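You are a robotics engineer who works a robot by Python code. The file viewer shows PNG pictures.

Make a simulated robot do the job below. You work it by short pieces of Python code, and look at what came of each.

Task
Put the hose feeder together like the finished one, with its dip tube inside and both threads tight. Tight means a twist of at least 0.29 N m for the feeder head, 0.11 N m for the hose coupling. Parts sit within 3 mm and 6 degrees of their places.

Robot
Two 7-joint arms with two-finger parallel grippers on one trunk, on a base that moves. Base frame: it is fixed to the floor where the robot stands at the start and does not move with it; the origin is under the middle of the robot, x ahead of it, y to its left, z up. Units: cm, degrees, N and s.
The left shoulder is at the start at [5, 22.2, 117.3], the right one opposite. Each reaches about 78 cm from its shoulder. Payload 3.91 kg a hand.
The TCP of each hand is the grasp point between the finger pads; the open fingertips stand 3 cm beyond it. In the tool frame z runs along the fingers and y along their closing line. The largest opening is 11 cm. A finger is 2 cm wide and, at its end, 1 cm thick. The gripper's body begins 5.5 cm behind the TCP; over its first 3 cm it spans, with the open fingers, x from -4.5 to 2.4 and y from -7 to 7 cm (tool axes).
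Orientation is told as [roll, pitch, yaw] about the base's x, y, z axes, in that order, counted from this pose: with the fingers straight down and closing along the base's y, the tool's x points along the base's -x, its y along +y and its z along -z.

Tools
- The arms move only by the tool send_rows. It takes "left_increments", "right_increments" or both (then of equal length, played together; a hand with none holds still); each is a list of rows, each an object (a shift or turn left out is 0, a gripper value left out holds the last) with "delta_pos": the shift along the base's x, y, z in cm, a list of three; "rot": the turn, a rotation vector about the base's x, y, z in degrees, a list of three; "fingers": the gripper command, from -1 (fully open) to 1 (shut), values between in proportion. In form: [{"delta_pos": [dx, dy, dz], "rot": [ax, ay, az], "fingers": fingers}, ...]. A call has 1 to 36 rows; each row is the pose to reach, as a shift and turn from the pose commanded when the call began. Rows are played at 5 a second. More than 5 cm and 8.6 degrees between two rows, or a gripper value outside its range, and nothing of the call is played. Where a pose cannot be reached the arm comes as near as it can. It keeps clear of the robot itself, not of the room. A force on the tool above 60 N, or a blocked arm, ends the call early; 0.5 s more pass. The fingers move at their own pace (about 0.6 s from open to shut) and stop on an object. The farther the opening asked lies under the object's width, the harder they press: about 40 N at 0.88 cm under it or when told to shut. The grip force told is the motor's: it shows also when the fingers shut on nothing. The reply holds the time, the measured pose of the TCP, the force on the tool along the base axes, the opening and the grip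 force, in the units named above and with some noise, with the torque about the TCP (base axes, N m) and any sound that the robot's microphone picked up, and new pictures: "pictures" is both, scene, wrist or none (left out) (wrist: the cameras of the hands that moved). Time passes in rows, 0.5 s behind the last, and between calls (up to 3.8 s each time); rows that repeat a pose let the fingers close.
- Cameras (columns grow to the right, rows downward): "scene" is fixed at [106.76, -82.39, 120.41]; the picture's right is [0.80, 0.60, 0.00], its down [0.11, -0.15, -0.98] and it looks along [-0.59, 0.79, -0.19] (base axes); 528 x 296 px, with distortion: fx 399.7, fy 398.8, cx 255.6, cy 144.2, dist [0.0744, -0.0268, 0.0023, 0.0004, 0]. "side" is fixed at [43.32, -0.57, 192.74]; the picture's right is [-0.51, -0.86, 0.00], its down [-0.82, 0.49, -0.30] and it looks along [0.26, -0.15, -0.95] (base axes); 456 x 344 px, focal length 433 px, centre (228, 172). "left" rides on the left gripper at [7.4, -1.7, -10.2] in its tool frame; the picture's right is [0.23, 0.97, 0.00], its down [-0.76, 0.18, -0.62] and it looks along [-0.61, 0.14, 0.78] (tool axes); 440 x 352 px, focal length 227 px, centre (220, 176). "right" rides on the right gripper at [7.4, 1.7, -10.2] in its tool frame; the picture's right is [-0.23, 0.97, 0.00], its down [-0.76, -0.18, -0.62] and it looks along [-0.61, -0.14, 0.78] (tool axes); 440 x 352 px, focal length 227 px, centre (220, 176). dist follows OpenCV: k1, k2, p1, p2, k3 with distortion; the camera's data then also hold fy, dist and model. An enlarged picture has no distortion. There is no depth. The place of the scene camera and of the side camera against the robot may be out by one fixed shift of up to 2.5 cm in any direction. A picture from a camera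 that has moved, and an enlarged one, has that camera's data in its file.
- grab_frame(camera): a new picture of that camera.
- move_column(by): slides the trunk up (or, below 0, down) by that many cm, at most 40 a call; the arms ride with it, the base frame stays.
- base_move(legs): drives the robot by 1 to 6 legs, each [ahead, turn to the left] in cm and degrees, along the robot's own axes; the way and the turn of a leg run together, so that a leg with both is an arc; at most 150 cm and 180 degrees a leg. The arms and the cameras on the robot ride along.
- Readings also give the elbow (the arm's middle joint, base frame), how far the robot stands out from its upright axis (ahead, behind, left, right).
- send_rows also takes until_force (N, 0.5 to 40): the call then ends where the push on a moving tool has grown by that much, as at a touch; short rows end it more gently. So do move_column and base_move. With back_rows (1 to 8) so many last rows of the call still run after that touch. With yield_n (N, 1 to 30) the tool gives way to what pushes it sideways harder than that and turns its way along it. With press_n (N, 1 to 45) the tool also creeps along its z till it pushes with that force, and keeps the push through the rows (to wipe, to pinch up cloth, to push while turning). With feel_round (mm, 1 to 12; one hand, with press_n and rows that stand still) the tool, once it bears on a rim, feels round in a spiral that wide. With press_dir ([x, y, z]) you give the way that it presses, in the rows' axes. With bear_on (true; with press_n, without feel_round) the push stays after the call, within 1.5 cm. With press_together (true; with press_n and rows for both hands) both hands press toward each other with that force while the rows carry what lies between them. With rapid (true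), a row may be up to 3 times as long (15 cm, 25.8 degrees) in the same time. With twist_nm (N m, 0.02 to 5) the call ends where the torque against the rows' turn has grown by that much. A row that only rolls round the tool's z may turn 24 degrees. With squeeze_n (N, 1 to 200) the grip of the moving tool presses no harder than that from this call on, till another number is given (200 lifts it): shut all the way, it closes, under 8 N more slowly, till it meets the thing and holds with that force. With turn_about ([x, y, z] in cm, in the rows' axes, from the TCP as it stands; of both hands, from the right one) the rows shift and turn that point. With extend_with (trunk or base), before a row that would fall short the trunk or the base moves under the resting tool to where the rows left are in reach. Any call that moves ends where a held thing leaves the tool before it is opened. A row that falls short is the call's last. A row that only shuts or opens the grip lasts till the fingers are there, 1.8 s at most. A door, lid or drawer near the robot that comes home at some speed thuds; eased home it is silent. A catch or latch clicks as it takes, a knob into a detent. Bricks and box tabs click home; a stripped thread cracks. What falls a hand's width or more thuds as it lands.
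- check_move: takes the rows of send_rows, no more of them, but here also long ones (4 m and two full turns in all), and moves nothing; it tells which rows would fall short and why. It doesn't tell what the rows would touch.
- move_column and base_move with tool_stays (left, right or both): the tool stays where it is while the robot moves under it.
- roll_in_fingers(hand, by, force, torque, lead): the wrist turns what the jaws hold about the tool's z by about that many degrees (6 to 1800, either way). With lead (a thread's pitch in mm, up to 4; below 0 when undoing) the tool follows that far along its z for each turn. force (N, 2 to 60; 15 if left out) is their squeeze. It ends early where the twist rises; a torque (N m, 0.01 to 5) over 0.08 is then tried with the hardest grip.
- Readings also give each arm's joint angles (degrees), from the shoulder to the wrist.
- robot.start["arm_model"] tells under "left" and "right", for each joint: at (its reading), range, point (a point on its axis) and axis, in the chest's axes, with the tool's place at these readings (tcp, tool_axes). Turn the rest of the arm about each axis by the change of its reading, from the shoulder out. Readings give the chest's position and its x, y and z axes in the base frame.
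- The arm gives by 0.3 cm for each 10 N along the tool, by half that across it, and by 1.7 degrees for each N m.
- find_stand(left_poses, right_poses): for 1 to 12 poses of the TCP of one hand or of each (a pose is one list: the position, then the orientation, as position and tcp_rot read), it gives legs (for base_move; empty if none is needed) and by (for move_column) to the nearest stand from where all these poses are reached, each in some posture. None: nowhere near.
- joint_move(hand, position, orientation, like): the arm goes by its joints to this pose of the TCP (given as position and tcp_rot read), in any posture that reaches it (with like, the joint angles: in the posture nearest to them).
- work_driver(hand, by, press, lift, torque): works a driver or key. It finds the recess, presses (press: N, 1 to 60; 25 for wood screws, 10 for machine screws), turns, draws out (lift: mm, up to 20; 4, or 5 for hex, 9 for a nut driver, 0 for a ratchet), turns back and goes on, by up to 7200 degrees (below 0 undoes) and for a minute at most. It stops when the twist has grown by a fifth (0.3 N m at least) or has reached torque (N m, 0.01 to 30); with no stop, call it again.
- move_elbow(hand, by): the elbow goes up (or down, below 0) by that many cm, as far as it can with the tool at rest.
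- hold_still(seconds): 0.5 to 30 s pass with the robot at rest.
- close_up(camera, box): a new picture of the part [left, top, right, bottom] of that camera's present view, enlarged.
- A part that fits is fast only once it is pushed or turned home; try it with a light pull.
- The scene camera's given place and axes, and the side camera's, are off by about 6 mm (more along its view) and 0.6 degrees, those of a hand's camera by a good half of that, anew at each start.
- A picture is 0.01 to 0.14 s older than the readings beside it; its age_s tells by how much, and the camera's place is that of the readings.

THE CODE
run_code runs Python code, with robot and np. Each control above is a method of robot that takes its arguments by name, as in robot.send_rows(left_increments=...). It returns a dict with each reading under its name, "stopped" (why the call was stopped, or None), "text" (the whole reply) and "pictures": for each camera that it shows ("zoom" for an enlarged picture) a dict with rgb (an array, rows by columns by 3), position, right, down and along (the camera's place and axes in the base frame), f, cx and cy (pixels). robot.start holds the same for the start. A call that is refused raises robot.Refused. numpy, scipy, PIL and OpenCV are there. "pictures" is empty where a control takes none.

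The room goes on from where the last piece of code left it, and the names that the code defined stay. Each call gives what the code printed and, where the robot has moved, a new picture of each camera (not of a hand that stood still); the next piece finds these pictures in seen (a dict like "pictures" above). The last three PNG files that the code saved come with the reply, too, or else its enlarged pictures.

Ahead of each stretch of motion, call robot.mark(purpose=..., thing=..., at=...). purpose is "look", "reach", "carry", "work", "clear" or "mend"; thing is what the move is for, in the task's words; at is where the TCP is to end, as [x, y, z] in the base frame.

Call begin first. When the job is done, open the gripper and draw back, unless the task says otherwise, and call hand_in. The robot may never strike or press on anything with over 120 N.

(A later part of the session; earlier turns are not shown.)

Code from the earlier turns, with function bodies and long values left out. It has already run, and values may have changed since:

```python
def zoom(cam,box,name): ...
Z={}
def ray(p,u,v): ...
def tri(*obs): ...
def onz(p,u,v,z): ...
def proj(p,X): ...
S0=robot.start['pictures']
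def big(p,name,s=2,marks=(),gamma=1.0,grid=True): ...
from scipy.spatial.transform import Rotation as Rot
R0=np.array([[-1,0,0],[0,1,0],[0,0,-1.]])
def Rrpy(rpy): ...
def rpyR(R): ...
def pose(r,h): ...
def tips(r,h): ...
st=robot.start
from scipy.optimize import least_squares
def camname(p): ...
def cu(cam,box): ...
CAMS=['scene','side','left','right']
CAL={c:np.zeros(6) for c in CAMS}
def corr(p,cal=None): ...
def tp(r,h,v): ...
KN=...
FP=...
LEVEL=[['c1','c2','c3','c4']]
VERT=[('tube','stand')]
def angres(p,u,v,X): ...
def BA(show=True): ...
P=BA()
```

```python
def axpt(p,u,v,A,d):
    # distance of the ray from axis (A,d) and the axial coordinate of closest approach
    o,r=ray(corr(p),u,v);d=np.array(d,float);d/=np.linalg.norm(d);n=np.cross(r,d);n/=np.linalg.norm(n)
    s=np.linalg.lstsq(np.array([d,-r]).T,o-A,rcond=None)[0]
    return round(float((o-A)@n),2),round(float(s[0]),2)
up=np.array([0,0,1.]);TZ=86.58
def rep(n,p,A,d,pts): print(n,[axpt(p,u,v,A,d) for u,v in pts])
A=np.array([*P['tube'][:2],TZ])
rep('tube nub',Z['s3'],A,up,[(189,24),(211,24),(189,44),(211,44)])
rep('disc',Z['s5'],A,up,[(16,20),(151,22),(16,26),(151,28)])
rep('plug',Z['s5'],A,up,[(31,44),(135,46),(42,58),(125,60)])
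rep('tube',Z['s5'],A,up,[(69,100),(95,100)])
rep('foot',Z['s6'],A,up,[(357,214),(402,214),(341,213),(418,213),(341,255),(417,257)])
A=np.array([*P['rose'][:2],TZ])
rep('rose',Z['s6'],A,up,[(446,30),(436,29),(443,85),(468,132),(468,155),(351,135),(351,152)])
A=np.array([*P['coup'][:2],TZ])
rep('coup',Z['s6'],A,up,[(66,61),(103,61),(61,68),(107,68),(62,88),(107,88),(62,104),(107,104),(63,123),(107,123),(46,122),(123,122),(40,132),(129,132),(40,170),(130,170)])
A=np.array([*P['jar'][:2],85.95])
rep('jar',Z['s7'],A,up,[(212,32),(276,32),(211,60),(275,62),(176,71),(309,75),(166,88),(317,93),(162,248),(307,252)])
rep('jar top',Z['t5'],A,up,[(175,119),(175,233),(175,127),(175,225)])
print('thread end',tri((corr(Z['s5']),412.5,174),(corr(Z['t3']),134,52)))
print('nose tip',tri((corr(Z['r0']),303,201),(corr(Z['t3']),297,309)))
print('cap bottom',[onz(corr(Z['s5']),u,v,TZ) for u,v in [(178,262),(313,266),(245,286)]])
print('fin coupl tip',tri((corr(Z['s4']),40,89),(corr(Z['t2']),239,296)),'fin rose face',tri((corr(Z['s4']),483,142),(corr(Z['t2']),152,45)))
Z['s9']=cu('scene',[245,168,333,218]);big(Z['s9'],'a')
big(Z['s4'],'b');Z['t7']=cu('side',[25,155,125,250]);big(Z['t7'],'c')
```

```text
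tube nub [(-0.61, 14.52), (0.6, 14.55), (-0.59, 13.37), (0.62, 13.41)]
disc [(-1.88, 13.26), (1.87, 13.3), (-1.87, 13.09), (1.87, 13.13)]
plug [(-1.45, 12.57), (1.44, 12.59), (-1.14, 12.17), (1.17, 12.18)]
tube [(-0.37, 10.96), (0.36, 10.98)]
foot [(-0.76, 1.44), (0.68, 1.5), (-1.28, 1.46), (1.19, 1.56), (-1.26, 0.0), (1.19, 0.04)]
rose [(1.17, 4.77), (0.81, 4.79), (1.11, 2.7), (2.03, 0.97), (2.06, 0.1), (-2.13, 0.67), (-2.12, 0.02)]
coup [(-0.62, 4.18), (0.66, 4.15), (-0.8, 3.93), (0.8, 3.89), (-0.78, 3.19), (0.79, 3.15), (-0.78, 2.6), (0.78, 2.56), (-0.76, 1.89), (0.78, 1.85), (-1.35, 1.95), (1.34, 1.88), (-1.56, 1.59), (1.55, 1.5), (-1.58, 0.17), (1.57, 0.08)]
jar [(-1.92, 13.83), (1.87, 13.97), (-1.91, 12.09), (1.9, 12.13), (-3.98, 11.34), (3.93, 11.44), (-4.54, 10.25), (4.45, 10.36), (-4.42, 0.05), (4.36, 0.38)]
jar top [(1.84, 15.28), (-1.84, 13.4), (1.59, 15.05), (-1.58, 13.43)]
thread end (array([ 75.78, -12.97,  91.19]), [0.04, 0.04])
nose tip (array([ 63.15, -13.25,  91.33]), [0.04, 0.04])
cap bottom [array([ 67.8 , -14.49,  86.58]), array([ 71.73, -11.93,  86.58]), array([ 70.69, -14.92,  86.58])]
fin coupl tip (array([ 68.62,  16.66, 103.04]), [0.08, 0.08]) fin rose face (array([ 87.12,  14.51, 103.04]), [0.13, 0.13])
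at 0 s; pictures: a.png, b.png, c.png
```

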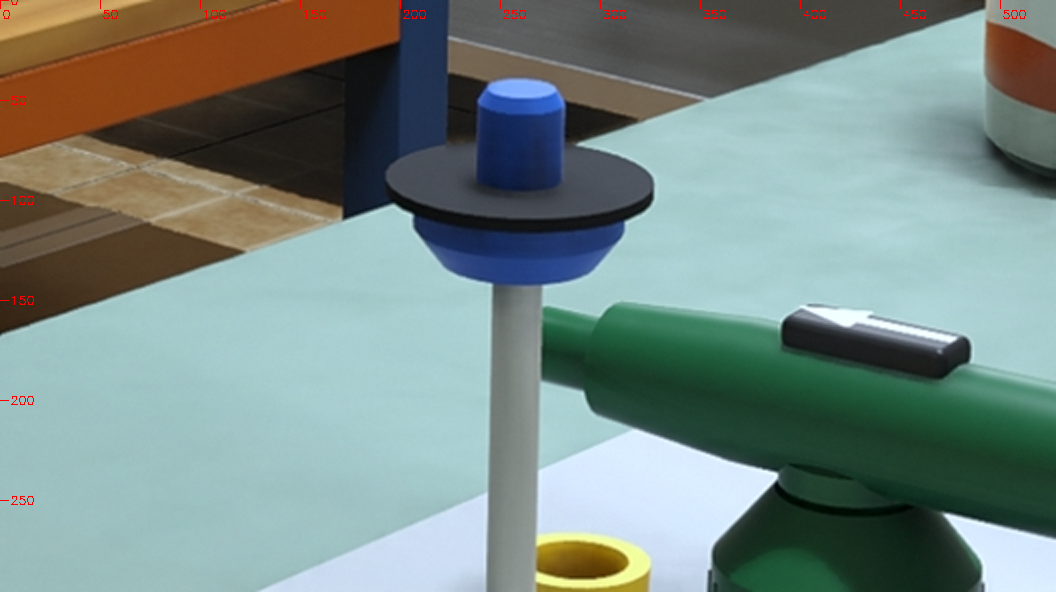

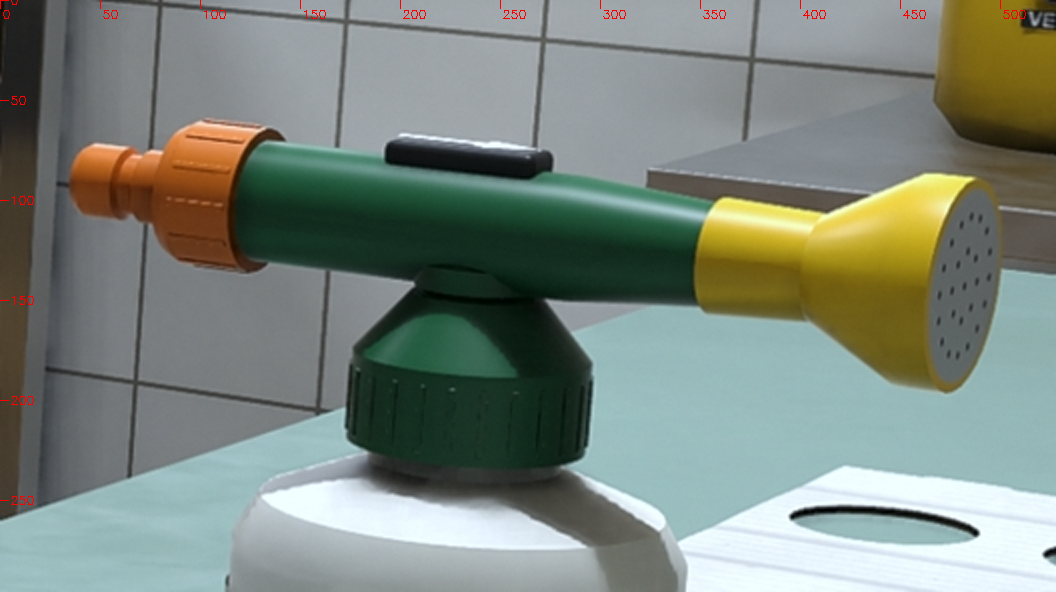

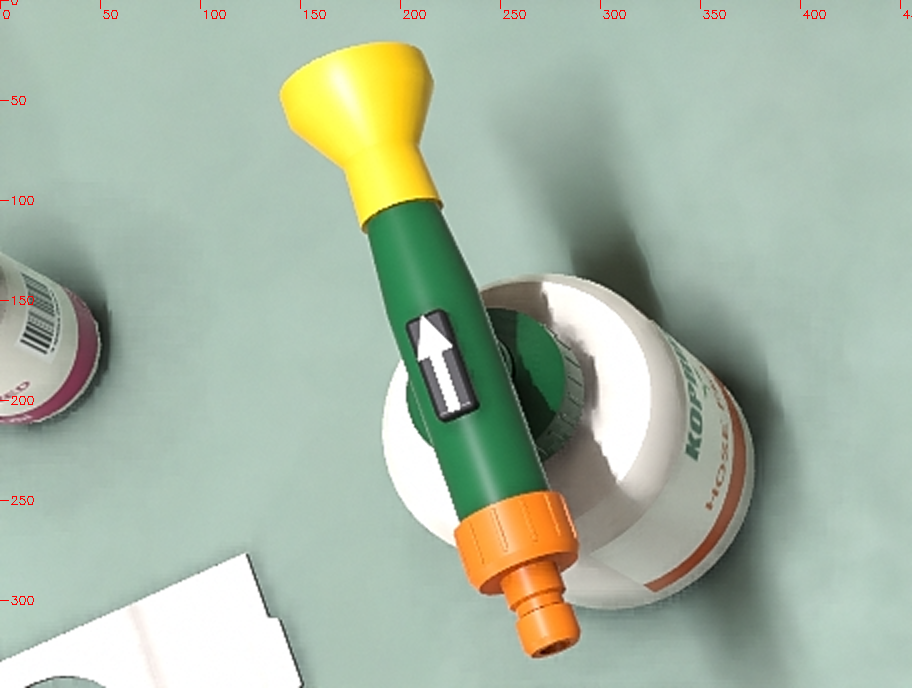

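```python
AM=robot.start['arm_model']
def fk(h,q,full=False):
    m=AM[h];R=np.eye(3);t=np.zeros(3);pts=[];axs=[]
    for i in range(7):
        a=np.array(m['axis'][i]);a=a/np.linalg.norm(a);p=np.array(m['point'][i])
        pts.append(R@p+t);axs.append(R@a)
        Ri=Rot.from_rotvec(a*np.radians(q[i]-m['at'][i])).as_matrix()
        t=t+R@(p-Ri@p);R=R@Ri
    X=R@np.array(m['tcp'])+t;Rt=R@np.array(m['tool_axes']).T
    return (X,Rt,np.array(pts),np.array(axs)) if full else (X,Rt)
def Rz(a): return Rot.from_euler('z',a,degrees=True).as_matrix()
def ik(h,X,R,q0,chest,hd=0,it=60,marg=2):
    C=Rz(hd);X=C.T@(np.array(X)-chest);R=C.T@R;q=np.array(q0,float);rg=np.array(AM[h]['range'])
    for k in range(it):
        x,r,pts,axs=fk(h,q,True)
        e=np.concatenate([X-x,20*Rot.from_matrix(R@r.T).as_rotvec()])
        if np.linalg.norm(e)<0.01: break
        J=np.vstack([np.cross(axs,x-pts).T,20*axs.T]);fr=np.ones(7)
        for _ in range(3):
            Jf=J*fr;dq=np.degrees(Jf.T@np.linalg.solve(Jf@Jf.T+1.0*np.eye(6),e))
            bad=((q<=rg[:,0]+marg)&(dq<0))|((q>=rg[:,1]-marg)&(dq>0))
            if not bad.any(): break
            fr[bad]=0
        dq*=min(1,15/max(1e-6,abs(dq).max()));q=np.clip(q+dq,rg[:,0]+marg,rg[:,1]-marg)
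    return q,np.linalg.norm(e),C@pts[3]+chest
def Rzx(z,x):
    z=np.array(z,float);z/=np.linalg.norm(z);x=np.array(x,float);x=x-z*(x@z);x/=np.linalg.norm(x);return np.array([x,np.cross(z,x),z]).T
def az(a,el=0): return np.array([np.cos(np.radians(a))*np.cos(np.radians(el)),np.sin(np.radians(a))*np.cos(np.radians(el)),np.sin(np.radians(el))])
def PL(X,R): return [float(v) for v in [*X,*rpyR(R)]]
import warnings;warnings.filterwarnings('ignore')
Lp=[PL([69.8,-13.2,92.9],Rrpy([0,0,180])),PL([68.5,-21,96],Rzx(az(-40),up)),PL([57,19,105],Rrpy([0,0,0]))]
Rp=[PL([73,-29.2,103],Rrpy([0,0,0])),PL([59.5,22,118],Rrpy([0,0,40])),PL([69.7,-22,105],Rrpy([0,0,0])),PL([56,18,92.5],Rzx(az(50),up))]
print(robot.find_stand(left_poses=Lp,right_poses=Rp)['text'])
for x in (70,75,80,85,90,95):
    print(x,robot.find_stand(right_poses=[PL([x,-22,100],R0)],left_poses=[PL([x,22,100],R0)])['text'])
big(S0['right'],'a',gamma=0.7);big(S0['left'],'b',gamma=0.7)
```

```text
legs: None
by: None
70 legs: [[15.0, 0.0]]
by: 0.0
75 legs: [[15.0, 0.0]]
by: 0.0
80 legs: None
by: None
85 legs: None
by: None
90 legs: None
by: None
95 legs: None
by: None
at 0 s; pictures: scene, side, a.png, b.png
```

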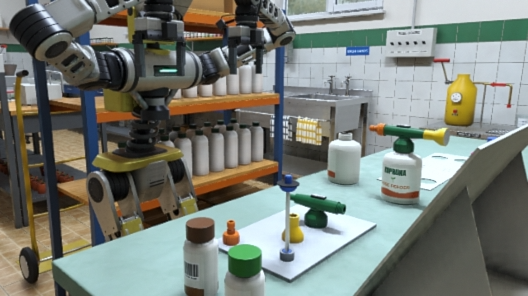

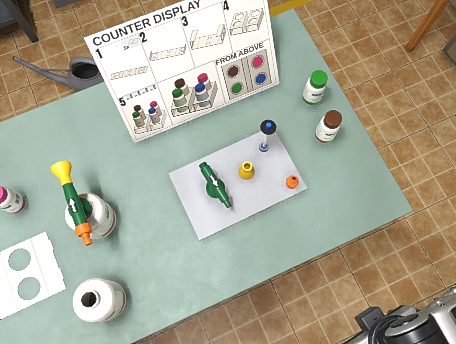

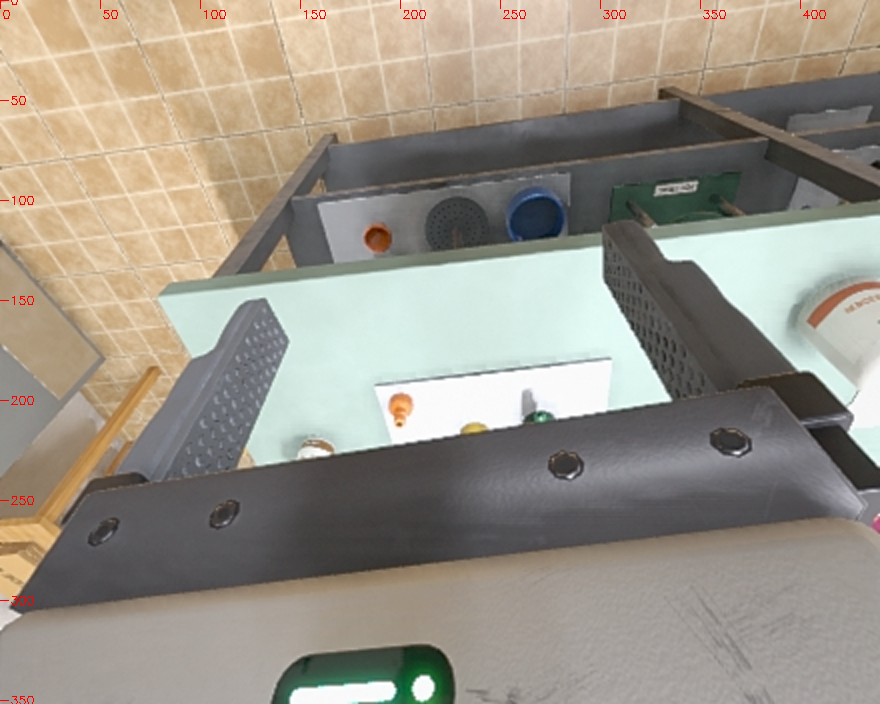

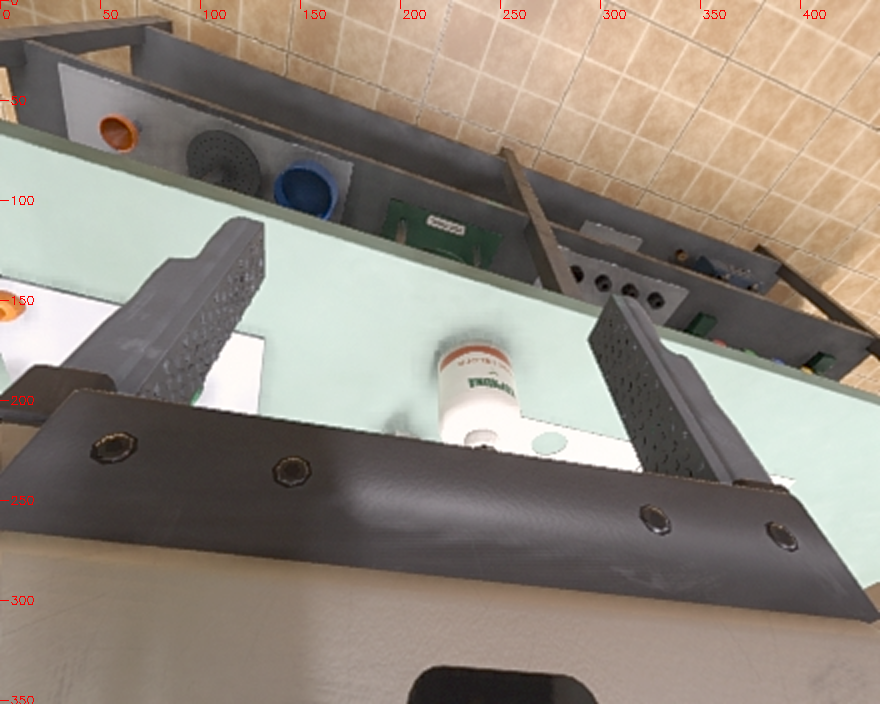

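```python
for x in (62,64,66,77,78,79):
    print(x,robot.find_stand(right_poses=[PL([x,-22,100],R0)],left_poses=[PL([x,22,100],R0)])['text'].replace('\n',' '))
for p in Lp: print('L',np.array(p),robot.find_stand(left_poses=[p])['text'].replace('\n',' '))
for p in Rp: print('R',np.array(p),robot.find_stand(right_poses=[p])['text'].replace('\n',' '))
m=AM['right'];pt=np.array(m['point']);print(np.linalg.norm(pt[3]-pt[1]),np.linalg.norm(pt[5]-pt[3]))
for q4 in (2,10,20,30,40,60):
    q=list(m['at']);q[3]=q4;X,R,pts,ax=fk('right',q,True);print(q4,np.linalg.norm(pts[5]-pts[1]))
print(onz(corr(S0['right']),167,66,0),onz(corr(S0['right']),332,43,0))
```

```text
62 legs: [[15.0, 0.0]] by: 0.0
64 legs: [[15.0, 0.0]] by: 0.0
66 legs: [[15.0, 0.0]] by: 0.0
77 legs: None by: None
78 legs: None by: None
79 legs: None by: None
L [ 69.8 -13.2  92.9   0.    0.  180. ] legs: [[0.0, -56.3], [27.04, 0.0], [0.0, 41.3]] by: 0.0
L [  68.5  -21.    96.  -140.    90.     0. ] legs: [[0.0, -26.6], [16.77, 0.0], [0.0, 26.6]] by: 0.0
L [ 57.  19. 105.   0.   0.   0.] legs: [[7.5, 0.0]] by: 0.0
R [ 73.  -29.2 103.    0.    0.    0. ] legs: [[0.0, -26.6], [16.77, 0.0], [0.0, 41.6]] by: 0.0
R [ 59.5  22.  118.    0.    0.   40. ] legs: [[0.0, 63.4], [33.54, 0.0], [0.0, -63.4]] by: 0.0
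R [ 69.7 -22.  105.    0.    0.    0. ] legs: [[15.0, 0.0], [0.0, 15.0]] by: 0.0
R [ 56.   18.   92.5 130.   90.    0. ] legs: [] by: -20.0
29.824972757741122 28.865039407560143
2 58.61426954243706
10 58.679425853096106
20 58.35905537940143
30 57.59465903570597
40 56.39205927935771
60 52.71216233428118
[ 43.68 -49.31   0.  ] [52.38 34.36  0.  ]
at 0 s; pictures: scene, side
```

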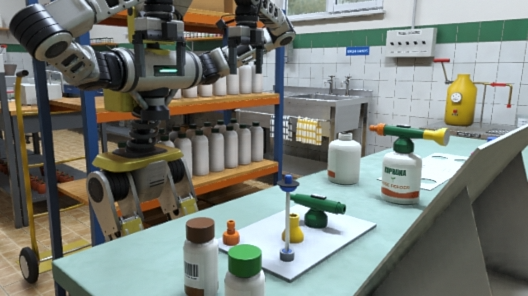

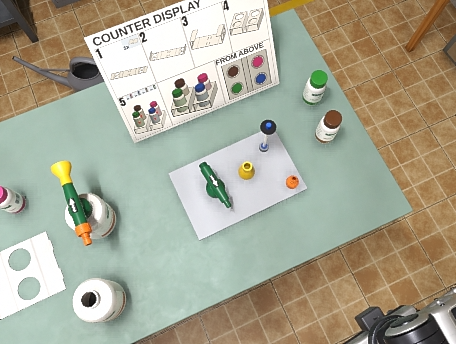

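```python
r=robot.check_move(left_increments=[{'delta_pos':[15,-15,-20],'rot':[0,0,-170]}]);print(r)
def interp(X0,Ra,X1,Rb,n,rv=None):
    rv=Rot.from_matrix(Rb@Ra.T).as_rotvec() if rv is None else np.radians(rv)
    return [(np.array(X0)+(np.array(X1)-X0)*t,Rot.from_rotvec(rv*t).as_matrix()@Ra) for t in np.linspace(0,1,n+1)[1:]]
def track(h,path,q,chest,hd,every=5):
    for i,(X,R) in enumerate(path):
        q,e,el=ik(h,X,R,q,chest,hd)
        if i%every==every-1 or i==len(path)-1 or e>0.2: print(i,X,np.round(q),'err %.2f'%e,'elbow',np.round(el))
    return q
ch=np.array([17.5,-1.7,117.3]);hd=-10
q=st['left_joint angles'];X,R=fk('left',q);X=Rz(hd)@X+ch;R=Rz(hd)@R
H=np.array([69.77,-13.15,92.85]);RH=Rrpy([0,0,181.3])
q1=track('left',interp(X,R,H,RH,20),q,ch,hd)
for a in (-20,-45,-70):
    print(a);q2=track('left',interp(H+[0,0,6],RH,np.array([69.7,-22.05,97])-1.6*az(a),Rzx(az(a),up),20),q1,ch,hd)
```

```text
{'stopped': None, 'text': 'every row is in reach', 'every row is in reach': '', 'pictures': {}}
4 [ 55.82  -0.43 112.84] [ 108.   30.  -83.  106.  110. -100.   37.] err 0.00 elbow [ 54.  28. 126.]
9 [ 60.47  -4.67 106.18] [ 98.  22. -86.  95.  99. -97. -10.] err 0.00 elbow [ 55.  24. 122.]
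14 [65.12 -8.91 99.51] [ 91.  12. -89.  78.  91. -91. -61.] err 0.00 elbow [ 56.  19. 118.]
19 [ 69.77 -13.15  92.85] [  85.   -1.  -93.   51.   88.  -85. -116.] err 0.00 elbow [ 55.  11. 115.]
-20
4 [ 69.38 -15.24  98.39] [ 93.   4. -97.  75.  73. -77. -99.] err 0.00 elbow [ 56.  14. 119.]
9 [ 68.98 -17.33  97.92] [  94.    3. -106.   88.   47.  -72.  -80.] err 0.00 elbow [ 56.  14. 119.]
14 [ 68.59 -19.41  97.46] [  91.   -2. -116.   90.   20.  -76.  -64.] err 0.00 elbow [ 55.  11. 117.]
19 [ 68.2 -21.5  97. ] [  86.   -9. -127.   83.   -4.  -85.  -53.] err 0.00 elbow [ 54.   8. 114.]
-45
4 [ 69.47 -15.09  98.39] [  91.    8.  -95.   78.   73.  -73. -104.] err 0.00 elbow [ 56.  16. 118.]
9 [ 69.17 -17.03  97.92] [  90.   12. -101.   93.   44.  -61.  -90.] err 0.00 elbow [ 56.  18. 117.]
14 [ 68.87 -18.98  97.46] [  82.   14. -106.   97.    6.  -55.  -77.] err 0.00 elbow [ 56.  19. 113.]
19 [ 68.57 -20.92  97.  ] [  72.   13. -107.   90.  -36.  -51.  -63.] err 0.00 elbow [ 55.  19. 108.]
-70
4 [ 69.62 -15.    98.39] [  89.   11.  -92.   79.   75.  -69. -111.] err 0.00 elbow [ 56.  18. 117.]
9 [ 69.46 -16.85  97.92] [  85.   19.  -95.   93.   49.  -48. -108.] err 0.00 elbow [ 56.  22. 114.]
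14 [ 69.31 -18.7   97.46] [  71.   23.  -91.   94.   15.  -27. -105.] err 0.00 elbow [ 54.  24. 108.]
19 [ 69.15 -20.55  97.  ] [  49.   18.  -70.   81.  -16.    4. -113.] err 0.00 elbow [50. 23. 99.]
at 0 s; pictures: scene, side
```

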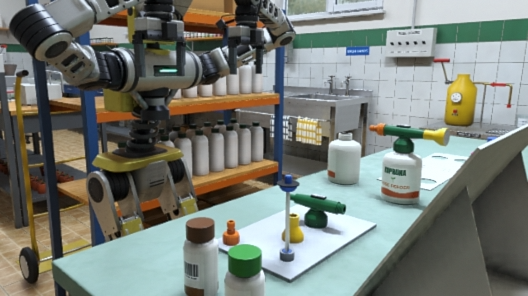

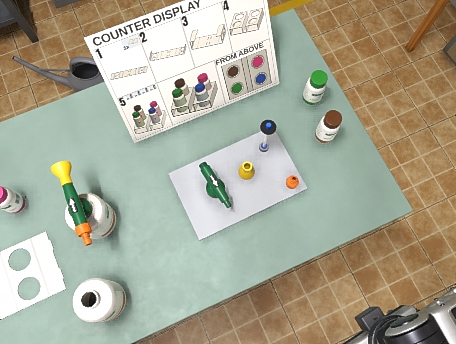

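```python
LAST=[robot.start]
def show(r,hs=('left','right')):
    LAST[0]=r
    print('t',r.get('time_s'),'stopped',r['stopped'])
    for h in hs:
        if h+'_position' in r:
            print(h,r[h+'_position'],r[h+'_tcp_rot'],'F',r[h+'_force'],'T',r[h+'_torque'],'w',r[h+'_grip_width'],r[h+'_gripper_force'],'q',r[h+'_joint angles'],'el',r[h+'_elbow'])
    std=('_position','_tcp_rot','_force:','_torque','_grip_width','_gripper_force','_joint angles','_elbow')
    for l in r['text'].split('\n'):
        if not any(l.startswith(h+s) for h in('left','right') for s in std) and not l.startswith(('time_s','chest axes','trunk travel')): print('  ',l)
    return r
robot.mark(purpose='reach',thing='feeder head and hose coupling',at=[69.8,-13.2,92.9])
r=show(robot.base_move(legs=[[17.6,-10]]))
```

```text
t 1.8 stopped None
left [51.45, 3.88, 119.51] [0.0, -0.1, -9.8] F [0.7, 0.2, 0.8] T [-0.02, 0.0, 0.0] w 11.04 0.2 q [121.6, 36.6, -82.6, 111.7, 124.2, -103.5, 80.9] el [50.3, 31.69, 130.68]
right [43.24, -24.3, 119.32] [0.1, 0.0, -10.0] F [-0.6, 0.5, 0.3] T [-0.01, 0.0, 0.0] w 11.0 0.1 q [108.9, 48.1, -64.1, 121.3, -55.6, 115.2, -95.9] el [34.34, -48.37, 124.9]
   robot x, y, heading: [17.49, -1.27, -9.8]
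   stands out: [36.8, 29.3, 44.5, 50.0]
   chest position: [17.66, -1.52, 117.4]
at 2 s; pictures: scene, right, left, side
```

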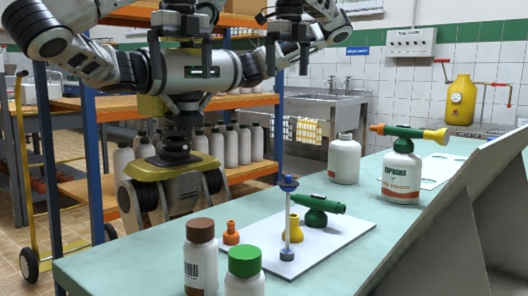

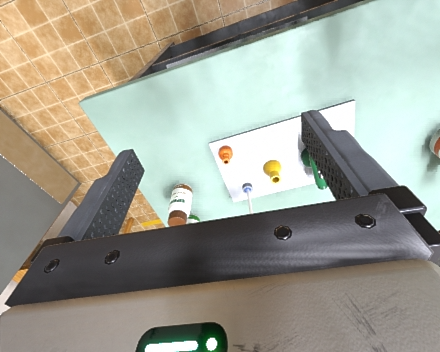

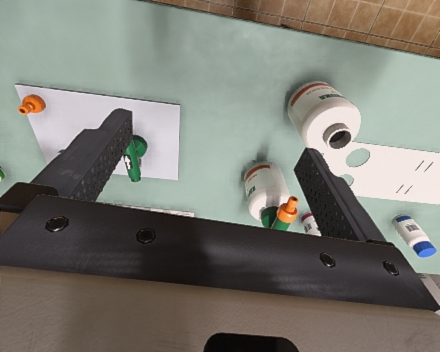

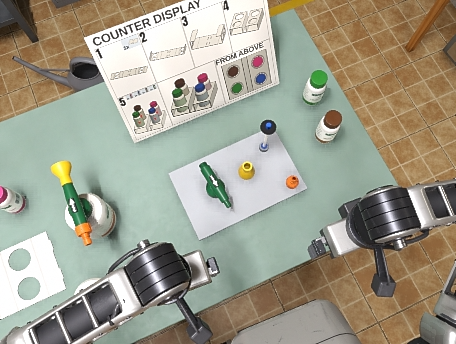

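```python
st1=r
pts=[P[k] for k in P]
Z['r3']=cu('right',[200,105,330,209]);big(corr(Z['r3']),'a',marks=pts)
Z['l4']=cu('left',[5,60,195,212]);big(corr(Z['l4']),'b',marks=pts)
Z['l5']=cu('left',[300,100,374,159]);big(corr(Z['l5']),'c',marks=pts)
```

```text
at 2 s; pictures: a.png, b.png, c.png
```

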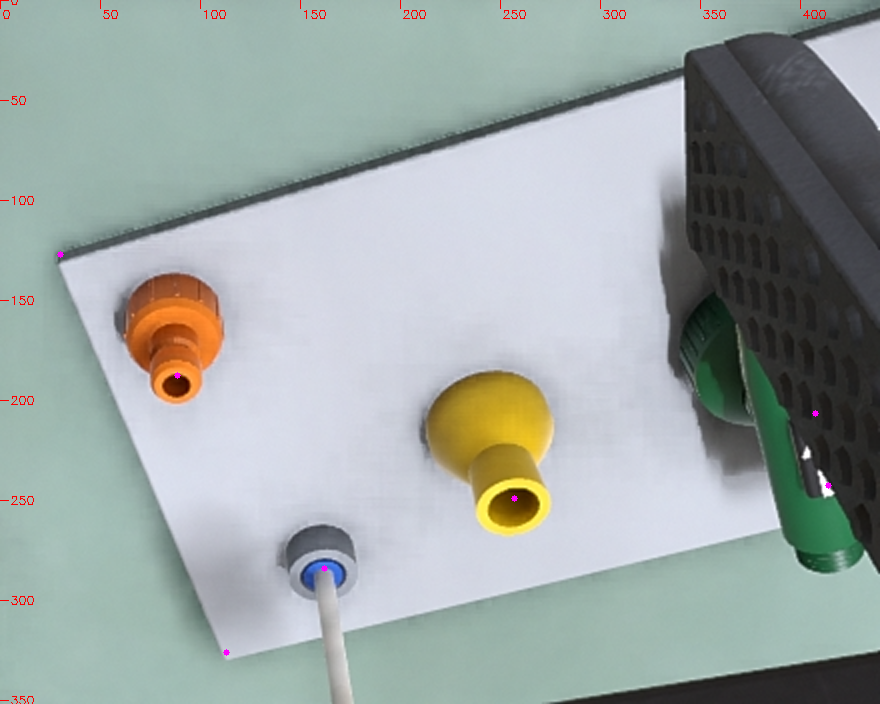

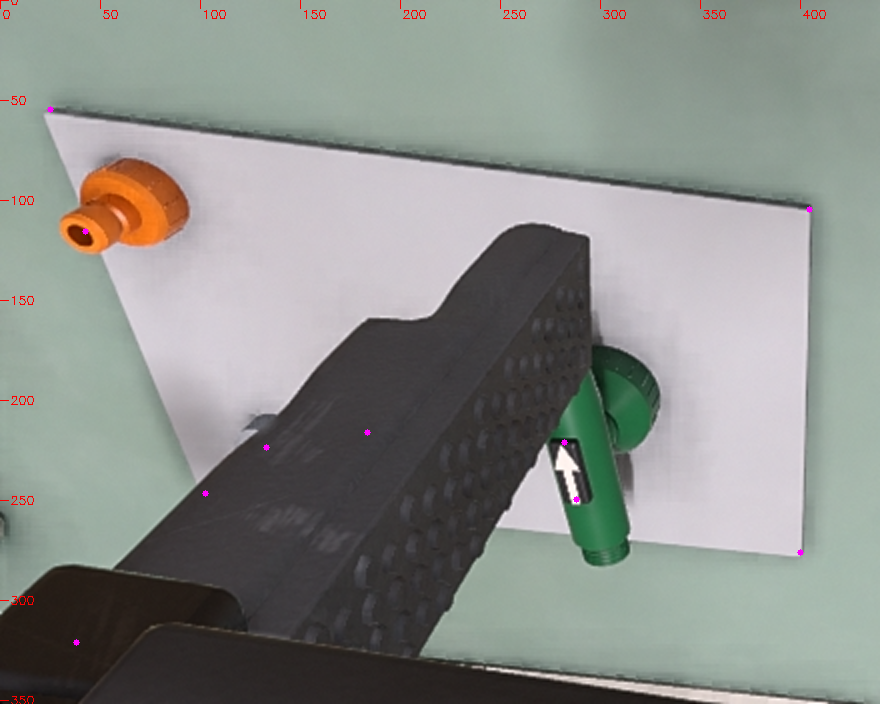

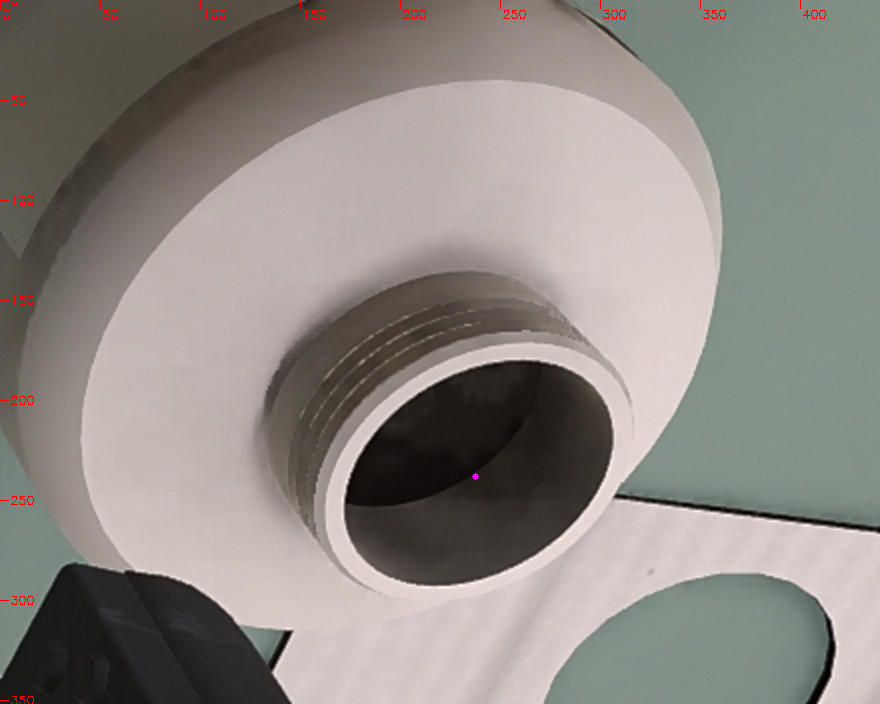

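```python
FP['coup']+=[(Z['r3'],176/2,384/2),(Z['l4'],80/2,235/2)]
FP['rose']+=[(Z['r3'],513/2,506.5/2)]
FP['stand']+=[(Z['r3'],323.5/2,575/2)]
FP['c3']+=[(Z['r3'],58/2,264/2),(Z['l4'],44/2,113/2)]
FP['c4']+=[(Z['r3'],227/2,659/2)]
FP['c2']+=[(Z['l4'],811/2,209/2)]
FP['c1']+=[(Z['l4'],802/2,556/2)]
FP['jar']+=[(Z['l5'],478/2,475/2)]
P=BA()
te=tri((corr(Z['s5']),412.5,174),(corr(Z['t3']),134,52))[0];nt=tri((corr(Z['r0']),303,201),(corr(Z['t3']),297,309))[0]
cb=np.mean([onz(corr(Z['s5']),u,v,P['c1'][2]) for u,v in [(178,262),(313,266)]],0)
print(te,nt,cb)
print('brown',tri((corr(Z['s8']),241,190),(corr(S0['side']),334,118)),'green',tri((corr(Z['s8']),305,232),(corr(S0['side']),319,78)))
def now():
    return LAST[0]
def fing(w): return float(np.clip(1-w/5.5,-1,1))
def ease(t): return 0.5-0.5*np.cos(np.pi*np.clip(t,0,1))
def trap(t,a=0.25):
    t=float(np.clip(t,0,1));v=1/(1-a)
    return v*t*t/(2*a) if t<a else (1-v*(1-t)**2/(2*a) if t>1-a else v*(t-a/2))
def bez(C,t):
    C=[np.array(c,float) for c in C]
    while len(C)>1: C=[a+(b-a)*t for a,b in zip(C,C[1:])]
    return C[0]
def path(h,X1,R1=None,n=10,via=(),w=None,rv=None,rspan=(0,1),wspan=(0,1),start=None):
    X0,Ra=start or pose(now(),h)
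    if rv is None: rv=np.zeros(3) if R1 is None else np.degrees(Rot.from_matrix(R1@Ra.T).as_rotvec())
    rows=[];w0=now()[h+'_grip_width']
    for i in range(1,n+1):
        t=i/n;row={'delta_pos':[float(v) for v in bez([X0,*via,X1],trap(t))-X0],'rot':[float(v) for v in np.array(rv)*trap((t-rspan[0])/(rspan[1]-rspan[0]),0.15)]}
        if w is not None: row['fingers']=fing(w0+(w-w0)*np.clip((t-wspan[0])/(wspan[1]-wspan[0]),0,1))
        rows.append(row)
    return rows
def steps(rows):
    p=np.array([[0,0,0]]+[r.get('delta_pos',[0,0,0]) for r in rows]);R=Rot.from_rotvec(np.radians([[0,0,0]]+[r.get('rot',[0,0,0]) for r in rows]))
    return np.linalg.norm(np.diff(p,axis=0),axis=1).max().round(2),np.degrees((R[1:]*R[:-1].inv()).magnitude()).max().round(1)
TZ=P['c1'][2]
hyaw=np.degrees(np.arctan2(*(te-nt)[[1,0]]));HC=np.array([cb[0],(te[1]+nt[1])/2,TZ+4.65]);print(hyaw,HC)
Lr=path('left',HC+[0,0,7],Rrpy([0,0,180+hyaw]),n=26,via=[HC+[-2,2,22]],w=6,rspan=(0,0.92),wspan=(0.2,0.7))
Rr=path('right',[*P['coup'][:2],TZ+9],Rrpy([0,0,-10]),n=26,via=[P['coup']+[-2,0,22]],w=6,wspan=(0.2,0.7))
print(steps(Lr),steps(Rr),robot.check_move(left_increments=Lr,right_increments=Rr)['text'])
```

```text
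cost 10.71032331847965 {'scene': array([-0.02,  0.06, -0.33, -0.47, -0.36, -0.18]), 'side': array([-0.05,  0.07, -0.  ,  0.09,  0.09, -0.14]), 'left': array([-0.05, -0.25,  0.32,  0.01,  0.08,  0.12]), 'right': array([ 0.22, -0.05,  0.01,  0.03, -0.  , -0.08]), 'shift': array([ 0.58, -0.57, -1.37])}
scene [ 0.08 -0.05]; scene [ 0.04 -0.02]; scene [-0.06  0.04]; scene [-0.08  0.05]; side [-0.11 -0.04]; right [ 0.01 -0.04]; right [0.06 0.03]; right [0.01 0.01]; right [-0.    0.03]; left [-0.   -0.07]; left [0. 0.]; left [ 0.   -0.04]; left [-0.02  0.01]; 
tube [ 73.29 -29.32 101.11] [array([0., 0.]), array([0.01, 0.  ])]
stand [ 73.28 -29.35  88.03] [array([ 0.03, -0.01]), array([ 0.02, -0.  ]), array([ 0.03, -0.05])]
rose [ 69.93 -22.12  91.28] [array([-0.04, -0.  ]), array([-0.03, -0.04]), array([ 0.03, -0.07])]
coup [ 61.63 -30.41  90.69] [array([-0.01, -0.01]), array([-0.01, -0.01]), array([-0.09,  0.07]), array([ 0.02, -0.08]), array([ 0.05, -0.01])]
jar [59.57 22.1  99.78] [array([0.01, 0.  ]), array([0.02, 0.01]), array([0.04, 0.03])]
atip [ 68.91 -13.09  92.78] [array([-0.01,  0.  ]), array([-0.01, -0.  ])]
atail [ 71.79 -13.12  92.88] [array([ 0.02, -0.  ]), array([0.01, 0.01])]
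ftail [ 75.85  15.99 104.57] [array([ 0.01, -0.  ]), array([0., 0.])]
c1 [79.56 -4.86 86.49] [array([-0.01, -0.01]), array([-0.02, -0.01]), array([-0.06, -0.05])]
c2 [60.86 -3.35 86.49] [array([-0.  ,  0.04]), array([-0.01,  0.11]), array([-0.01,  0.02]), array([-0.06,  0.04])]
c3 [ 58.52 -33.09  86.49] [array([ 0.01, -0.02]), array([-0.05,  0.05]), array([ 0.06, -0.12]), array([ 0.04, -0.01])]
c4 [ 77.33 -34.62  86.5 ] [array([0.01, 0.01]), array([-0.02, -0.07])]
tab [ 40.67 -52.78  85.78] [array([-0.02,  0.04]), array([0.02, 0.11]), array([0.02, 0.11])]
[ 76.02 -12.98  91.13] [ 63.34 -13.25  91.13] [ 69.98 -13.24  86.49]
brown (array([ 68.38, -44.95,  96.86]), [0.1, 0.1]) green (array([ 79.08, -48.01,  96.77]), [0.02, 0.02])
1.2413884574591088 [ 69.98 -13.12  91.14]
(np.float64(2.07), np.float64(8.3)) (np.float64(1.72), np.float64(0.0)) every row is in reach
at 2 s; pictures: scene, side
```

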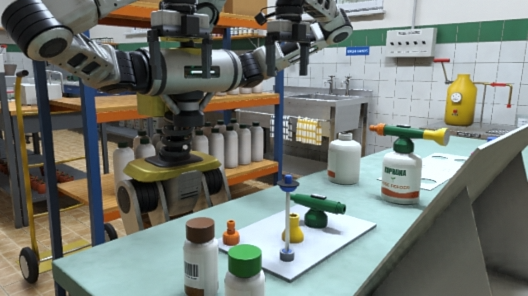

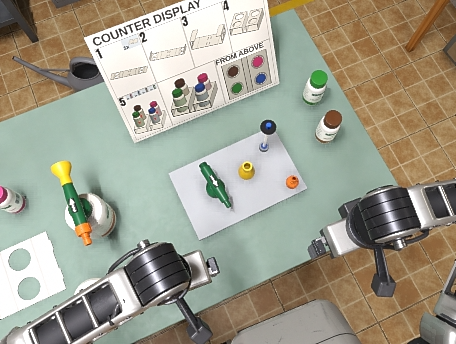

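```python
robot.mark(purpose='reach',thing='feeder head and hose coupling',at=[float(HC[0]),float(HC[1]),92.8])
r=show(robot.send_rows(left_increments=Lr,right_increments=Rr));st2=r
def ring(C,d,rad,n=36):
    d=np.array(d,float);d/=np.linalg.norm(d);a=np.cross(d,[0.3,0.5,0.81]);a/=np.linalg.norm(a);b=np.cross(d,a)
    return np.array([np.array(C)+rad*(np.cos(t)*a+np.sin(t)*b) for t in np.linspace(0,2*np.pi,n,endpoint=False)])
FULL={}
def look(cam,X,size,name=None,marks=(),gamma=0.8):
    g=robot.grab_frame(camera=cam)['pictures'][cam];g['cam']=cam;c=corr(g);FULL[cam]=g
    u,v=proj(c,X);d=(np.array(X)-c['position'])@c['along'];H,W=g['rgb'].shape[:2]
    if 'dist' in g:
        x=(u-c['cx'])/c['f'];y=(v-c['cy'])/c['f'];k=1+0.0744*(x*x+y*y);u=c['cx']+c['f']*x*k;v=c['cy']+c['f']*y*k
    hh=min(max(size/d*c['f']/2,H/14),H/2);hw=hh*W/H
    u=np.clip(u,hw,W-hw);v=np.clip(v,hh,H-hh)
    p=cu(cam,[u-hw,v-hh,u+hw,v+hh])
    if name: big(corr(p),name,marks=marks,gamma=gamma)
    return p
hx=az(hyaw)
Z['l6']=look('left',HC,13,'a',[P['atip'],P['atail'],te,nt,ring(HC-[0,0,4.65],up,2.35),P['c2']])
Z['r4']=look('right',P['coup']-[0,0,2],8,'b',[P['coup'],P['c3'],ring([*P['coup'][:2],TZ],up,1.57)])
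Z['s10']=look('scene',[66,-22,93],16,'c',[tips(r,'left'),tips(r,'right')])
```

```text
t 7.5 stopped None
left [70.02, -13.22, 98.1] [-0.2, 0.1, -179.1] F [0.2, -0.1, 0.8] T [0.0, -0.02, 0.0] w 6.11 0.0 q [90.4, -1.1, -91.0, 52.5, 90.8, -89.6, -115.6] el [55.58, 11.63, 117.47]
right [61.8, -30.26, 95.52] [-0.2, 0.3, -9.9] F [0.9, -0.6, -1.3] T [0.02, -0.01, -0.02] w 6.05 0.0 q [90.9, 42.9, -96.5, 92.2, -89.4, 84.4, -130.9] el [38.68, -46.98, 117.41]
   left joints allow a turn about the tool's z of: [50.0, -280.0]
   right joints allow a turn about the tool's z of: [300.0, -40.0]
   robot x, y, heading: [17.85, -1.69, -10.2]
   stands out: [63.0, 29.3, 29.3, 47.6]
   chest position: [17.83, -1.63, 117.26]
at 7 s; pictures: scene, right, left, side, a.png, b.png, c.png
```

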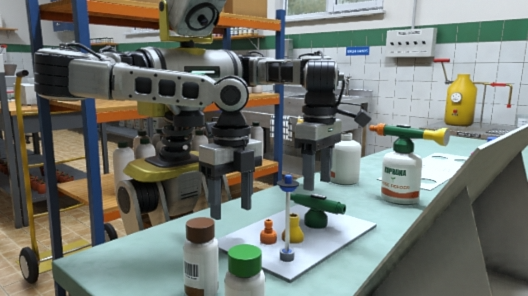

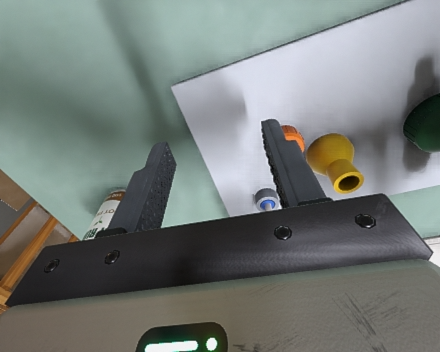

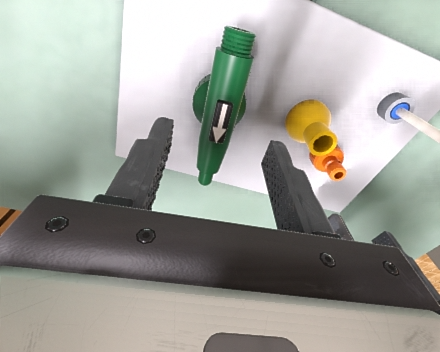

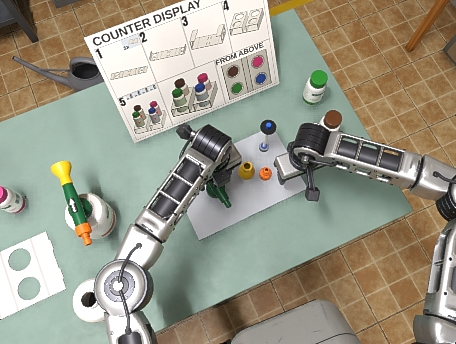

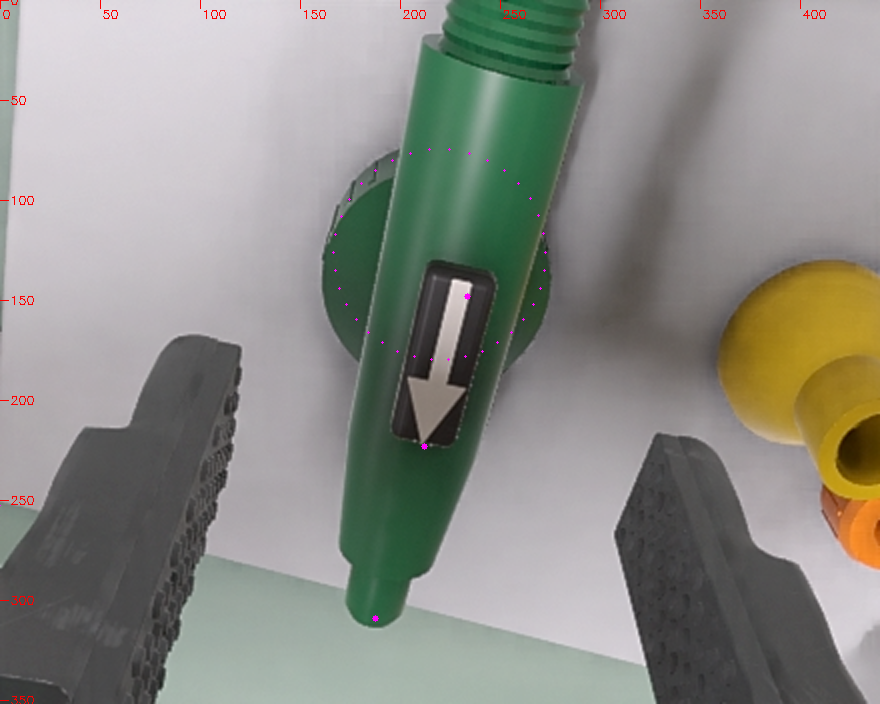

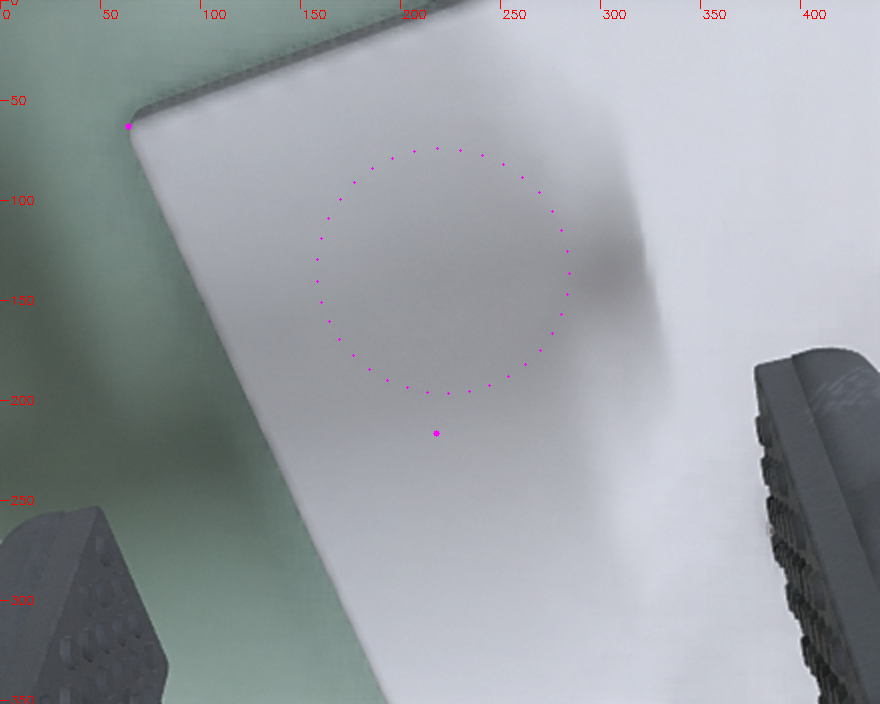

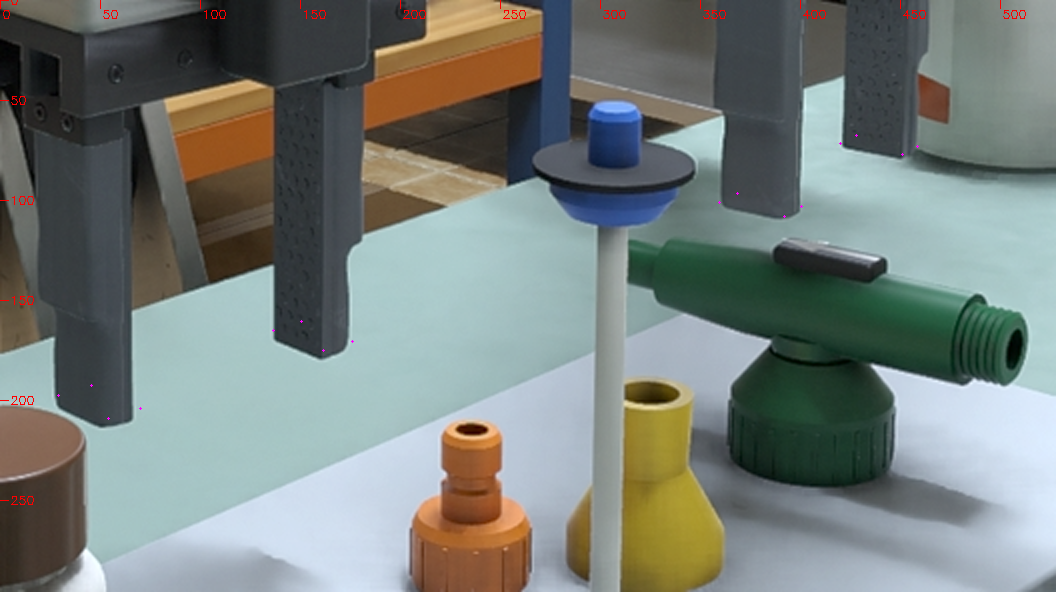

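```python
g=onz(corr(Z['s10']),236,214.5,P['coup'][2]);print(g)
Z['t8']=look('side',g,12,'a',[P['rose'],P['tube'],P['stand'],g])
Z['l7']=look('left',g+[2,1,-1],12,'b',[P['rose'],P['stand'],g])
Z['r5']=look('right',g+[2,1,-1],14,'c',[P['rose'],P['stand'],g])
```

```text
[ 66.88 -25.81  90.69]
at 7 s; pictures: a.png, b.png, c.png
```

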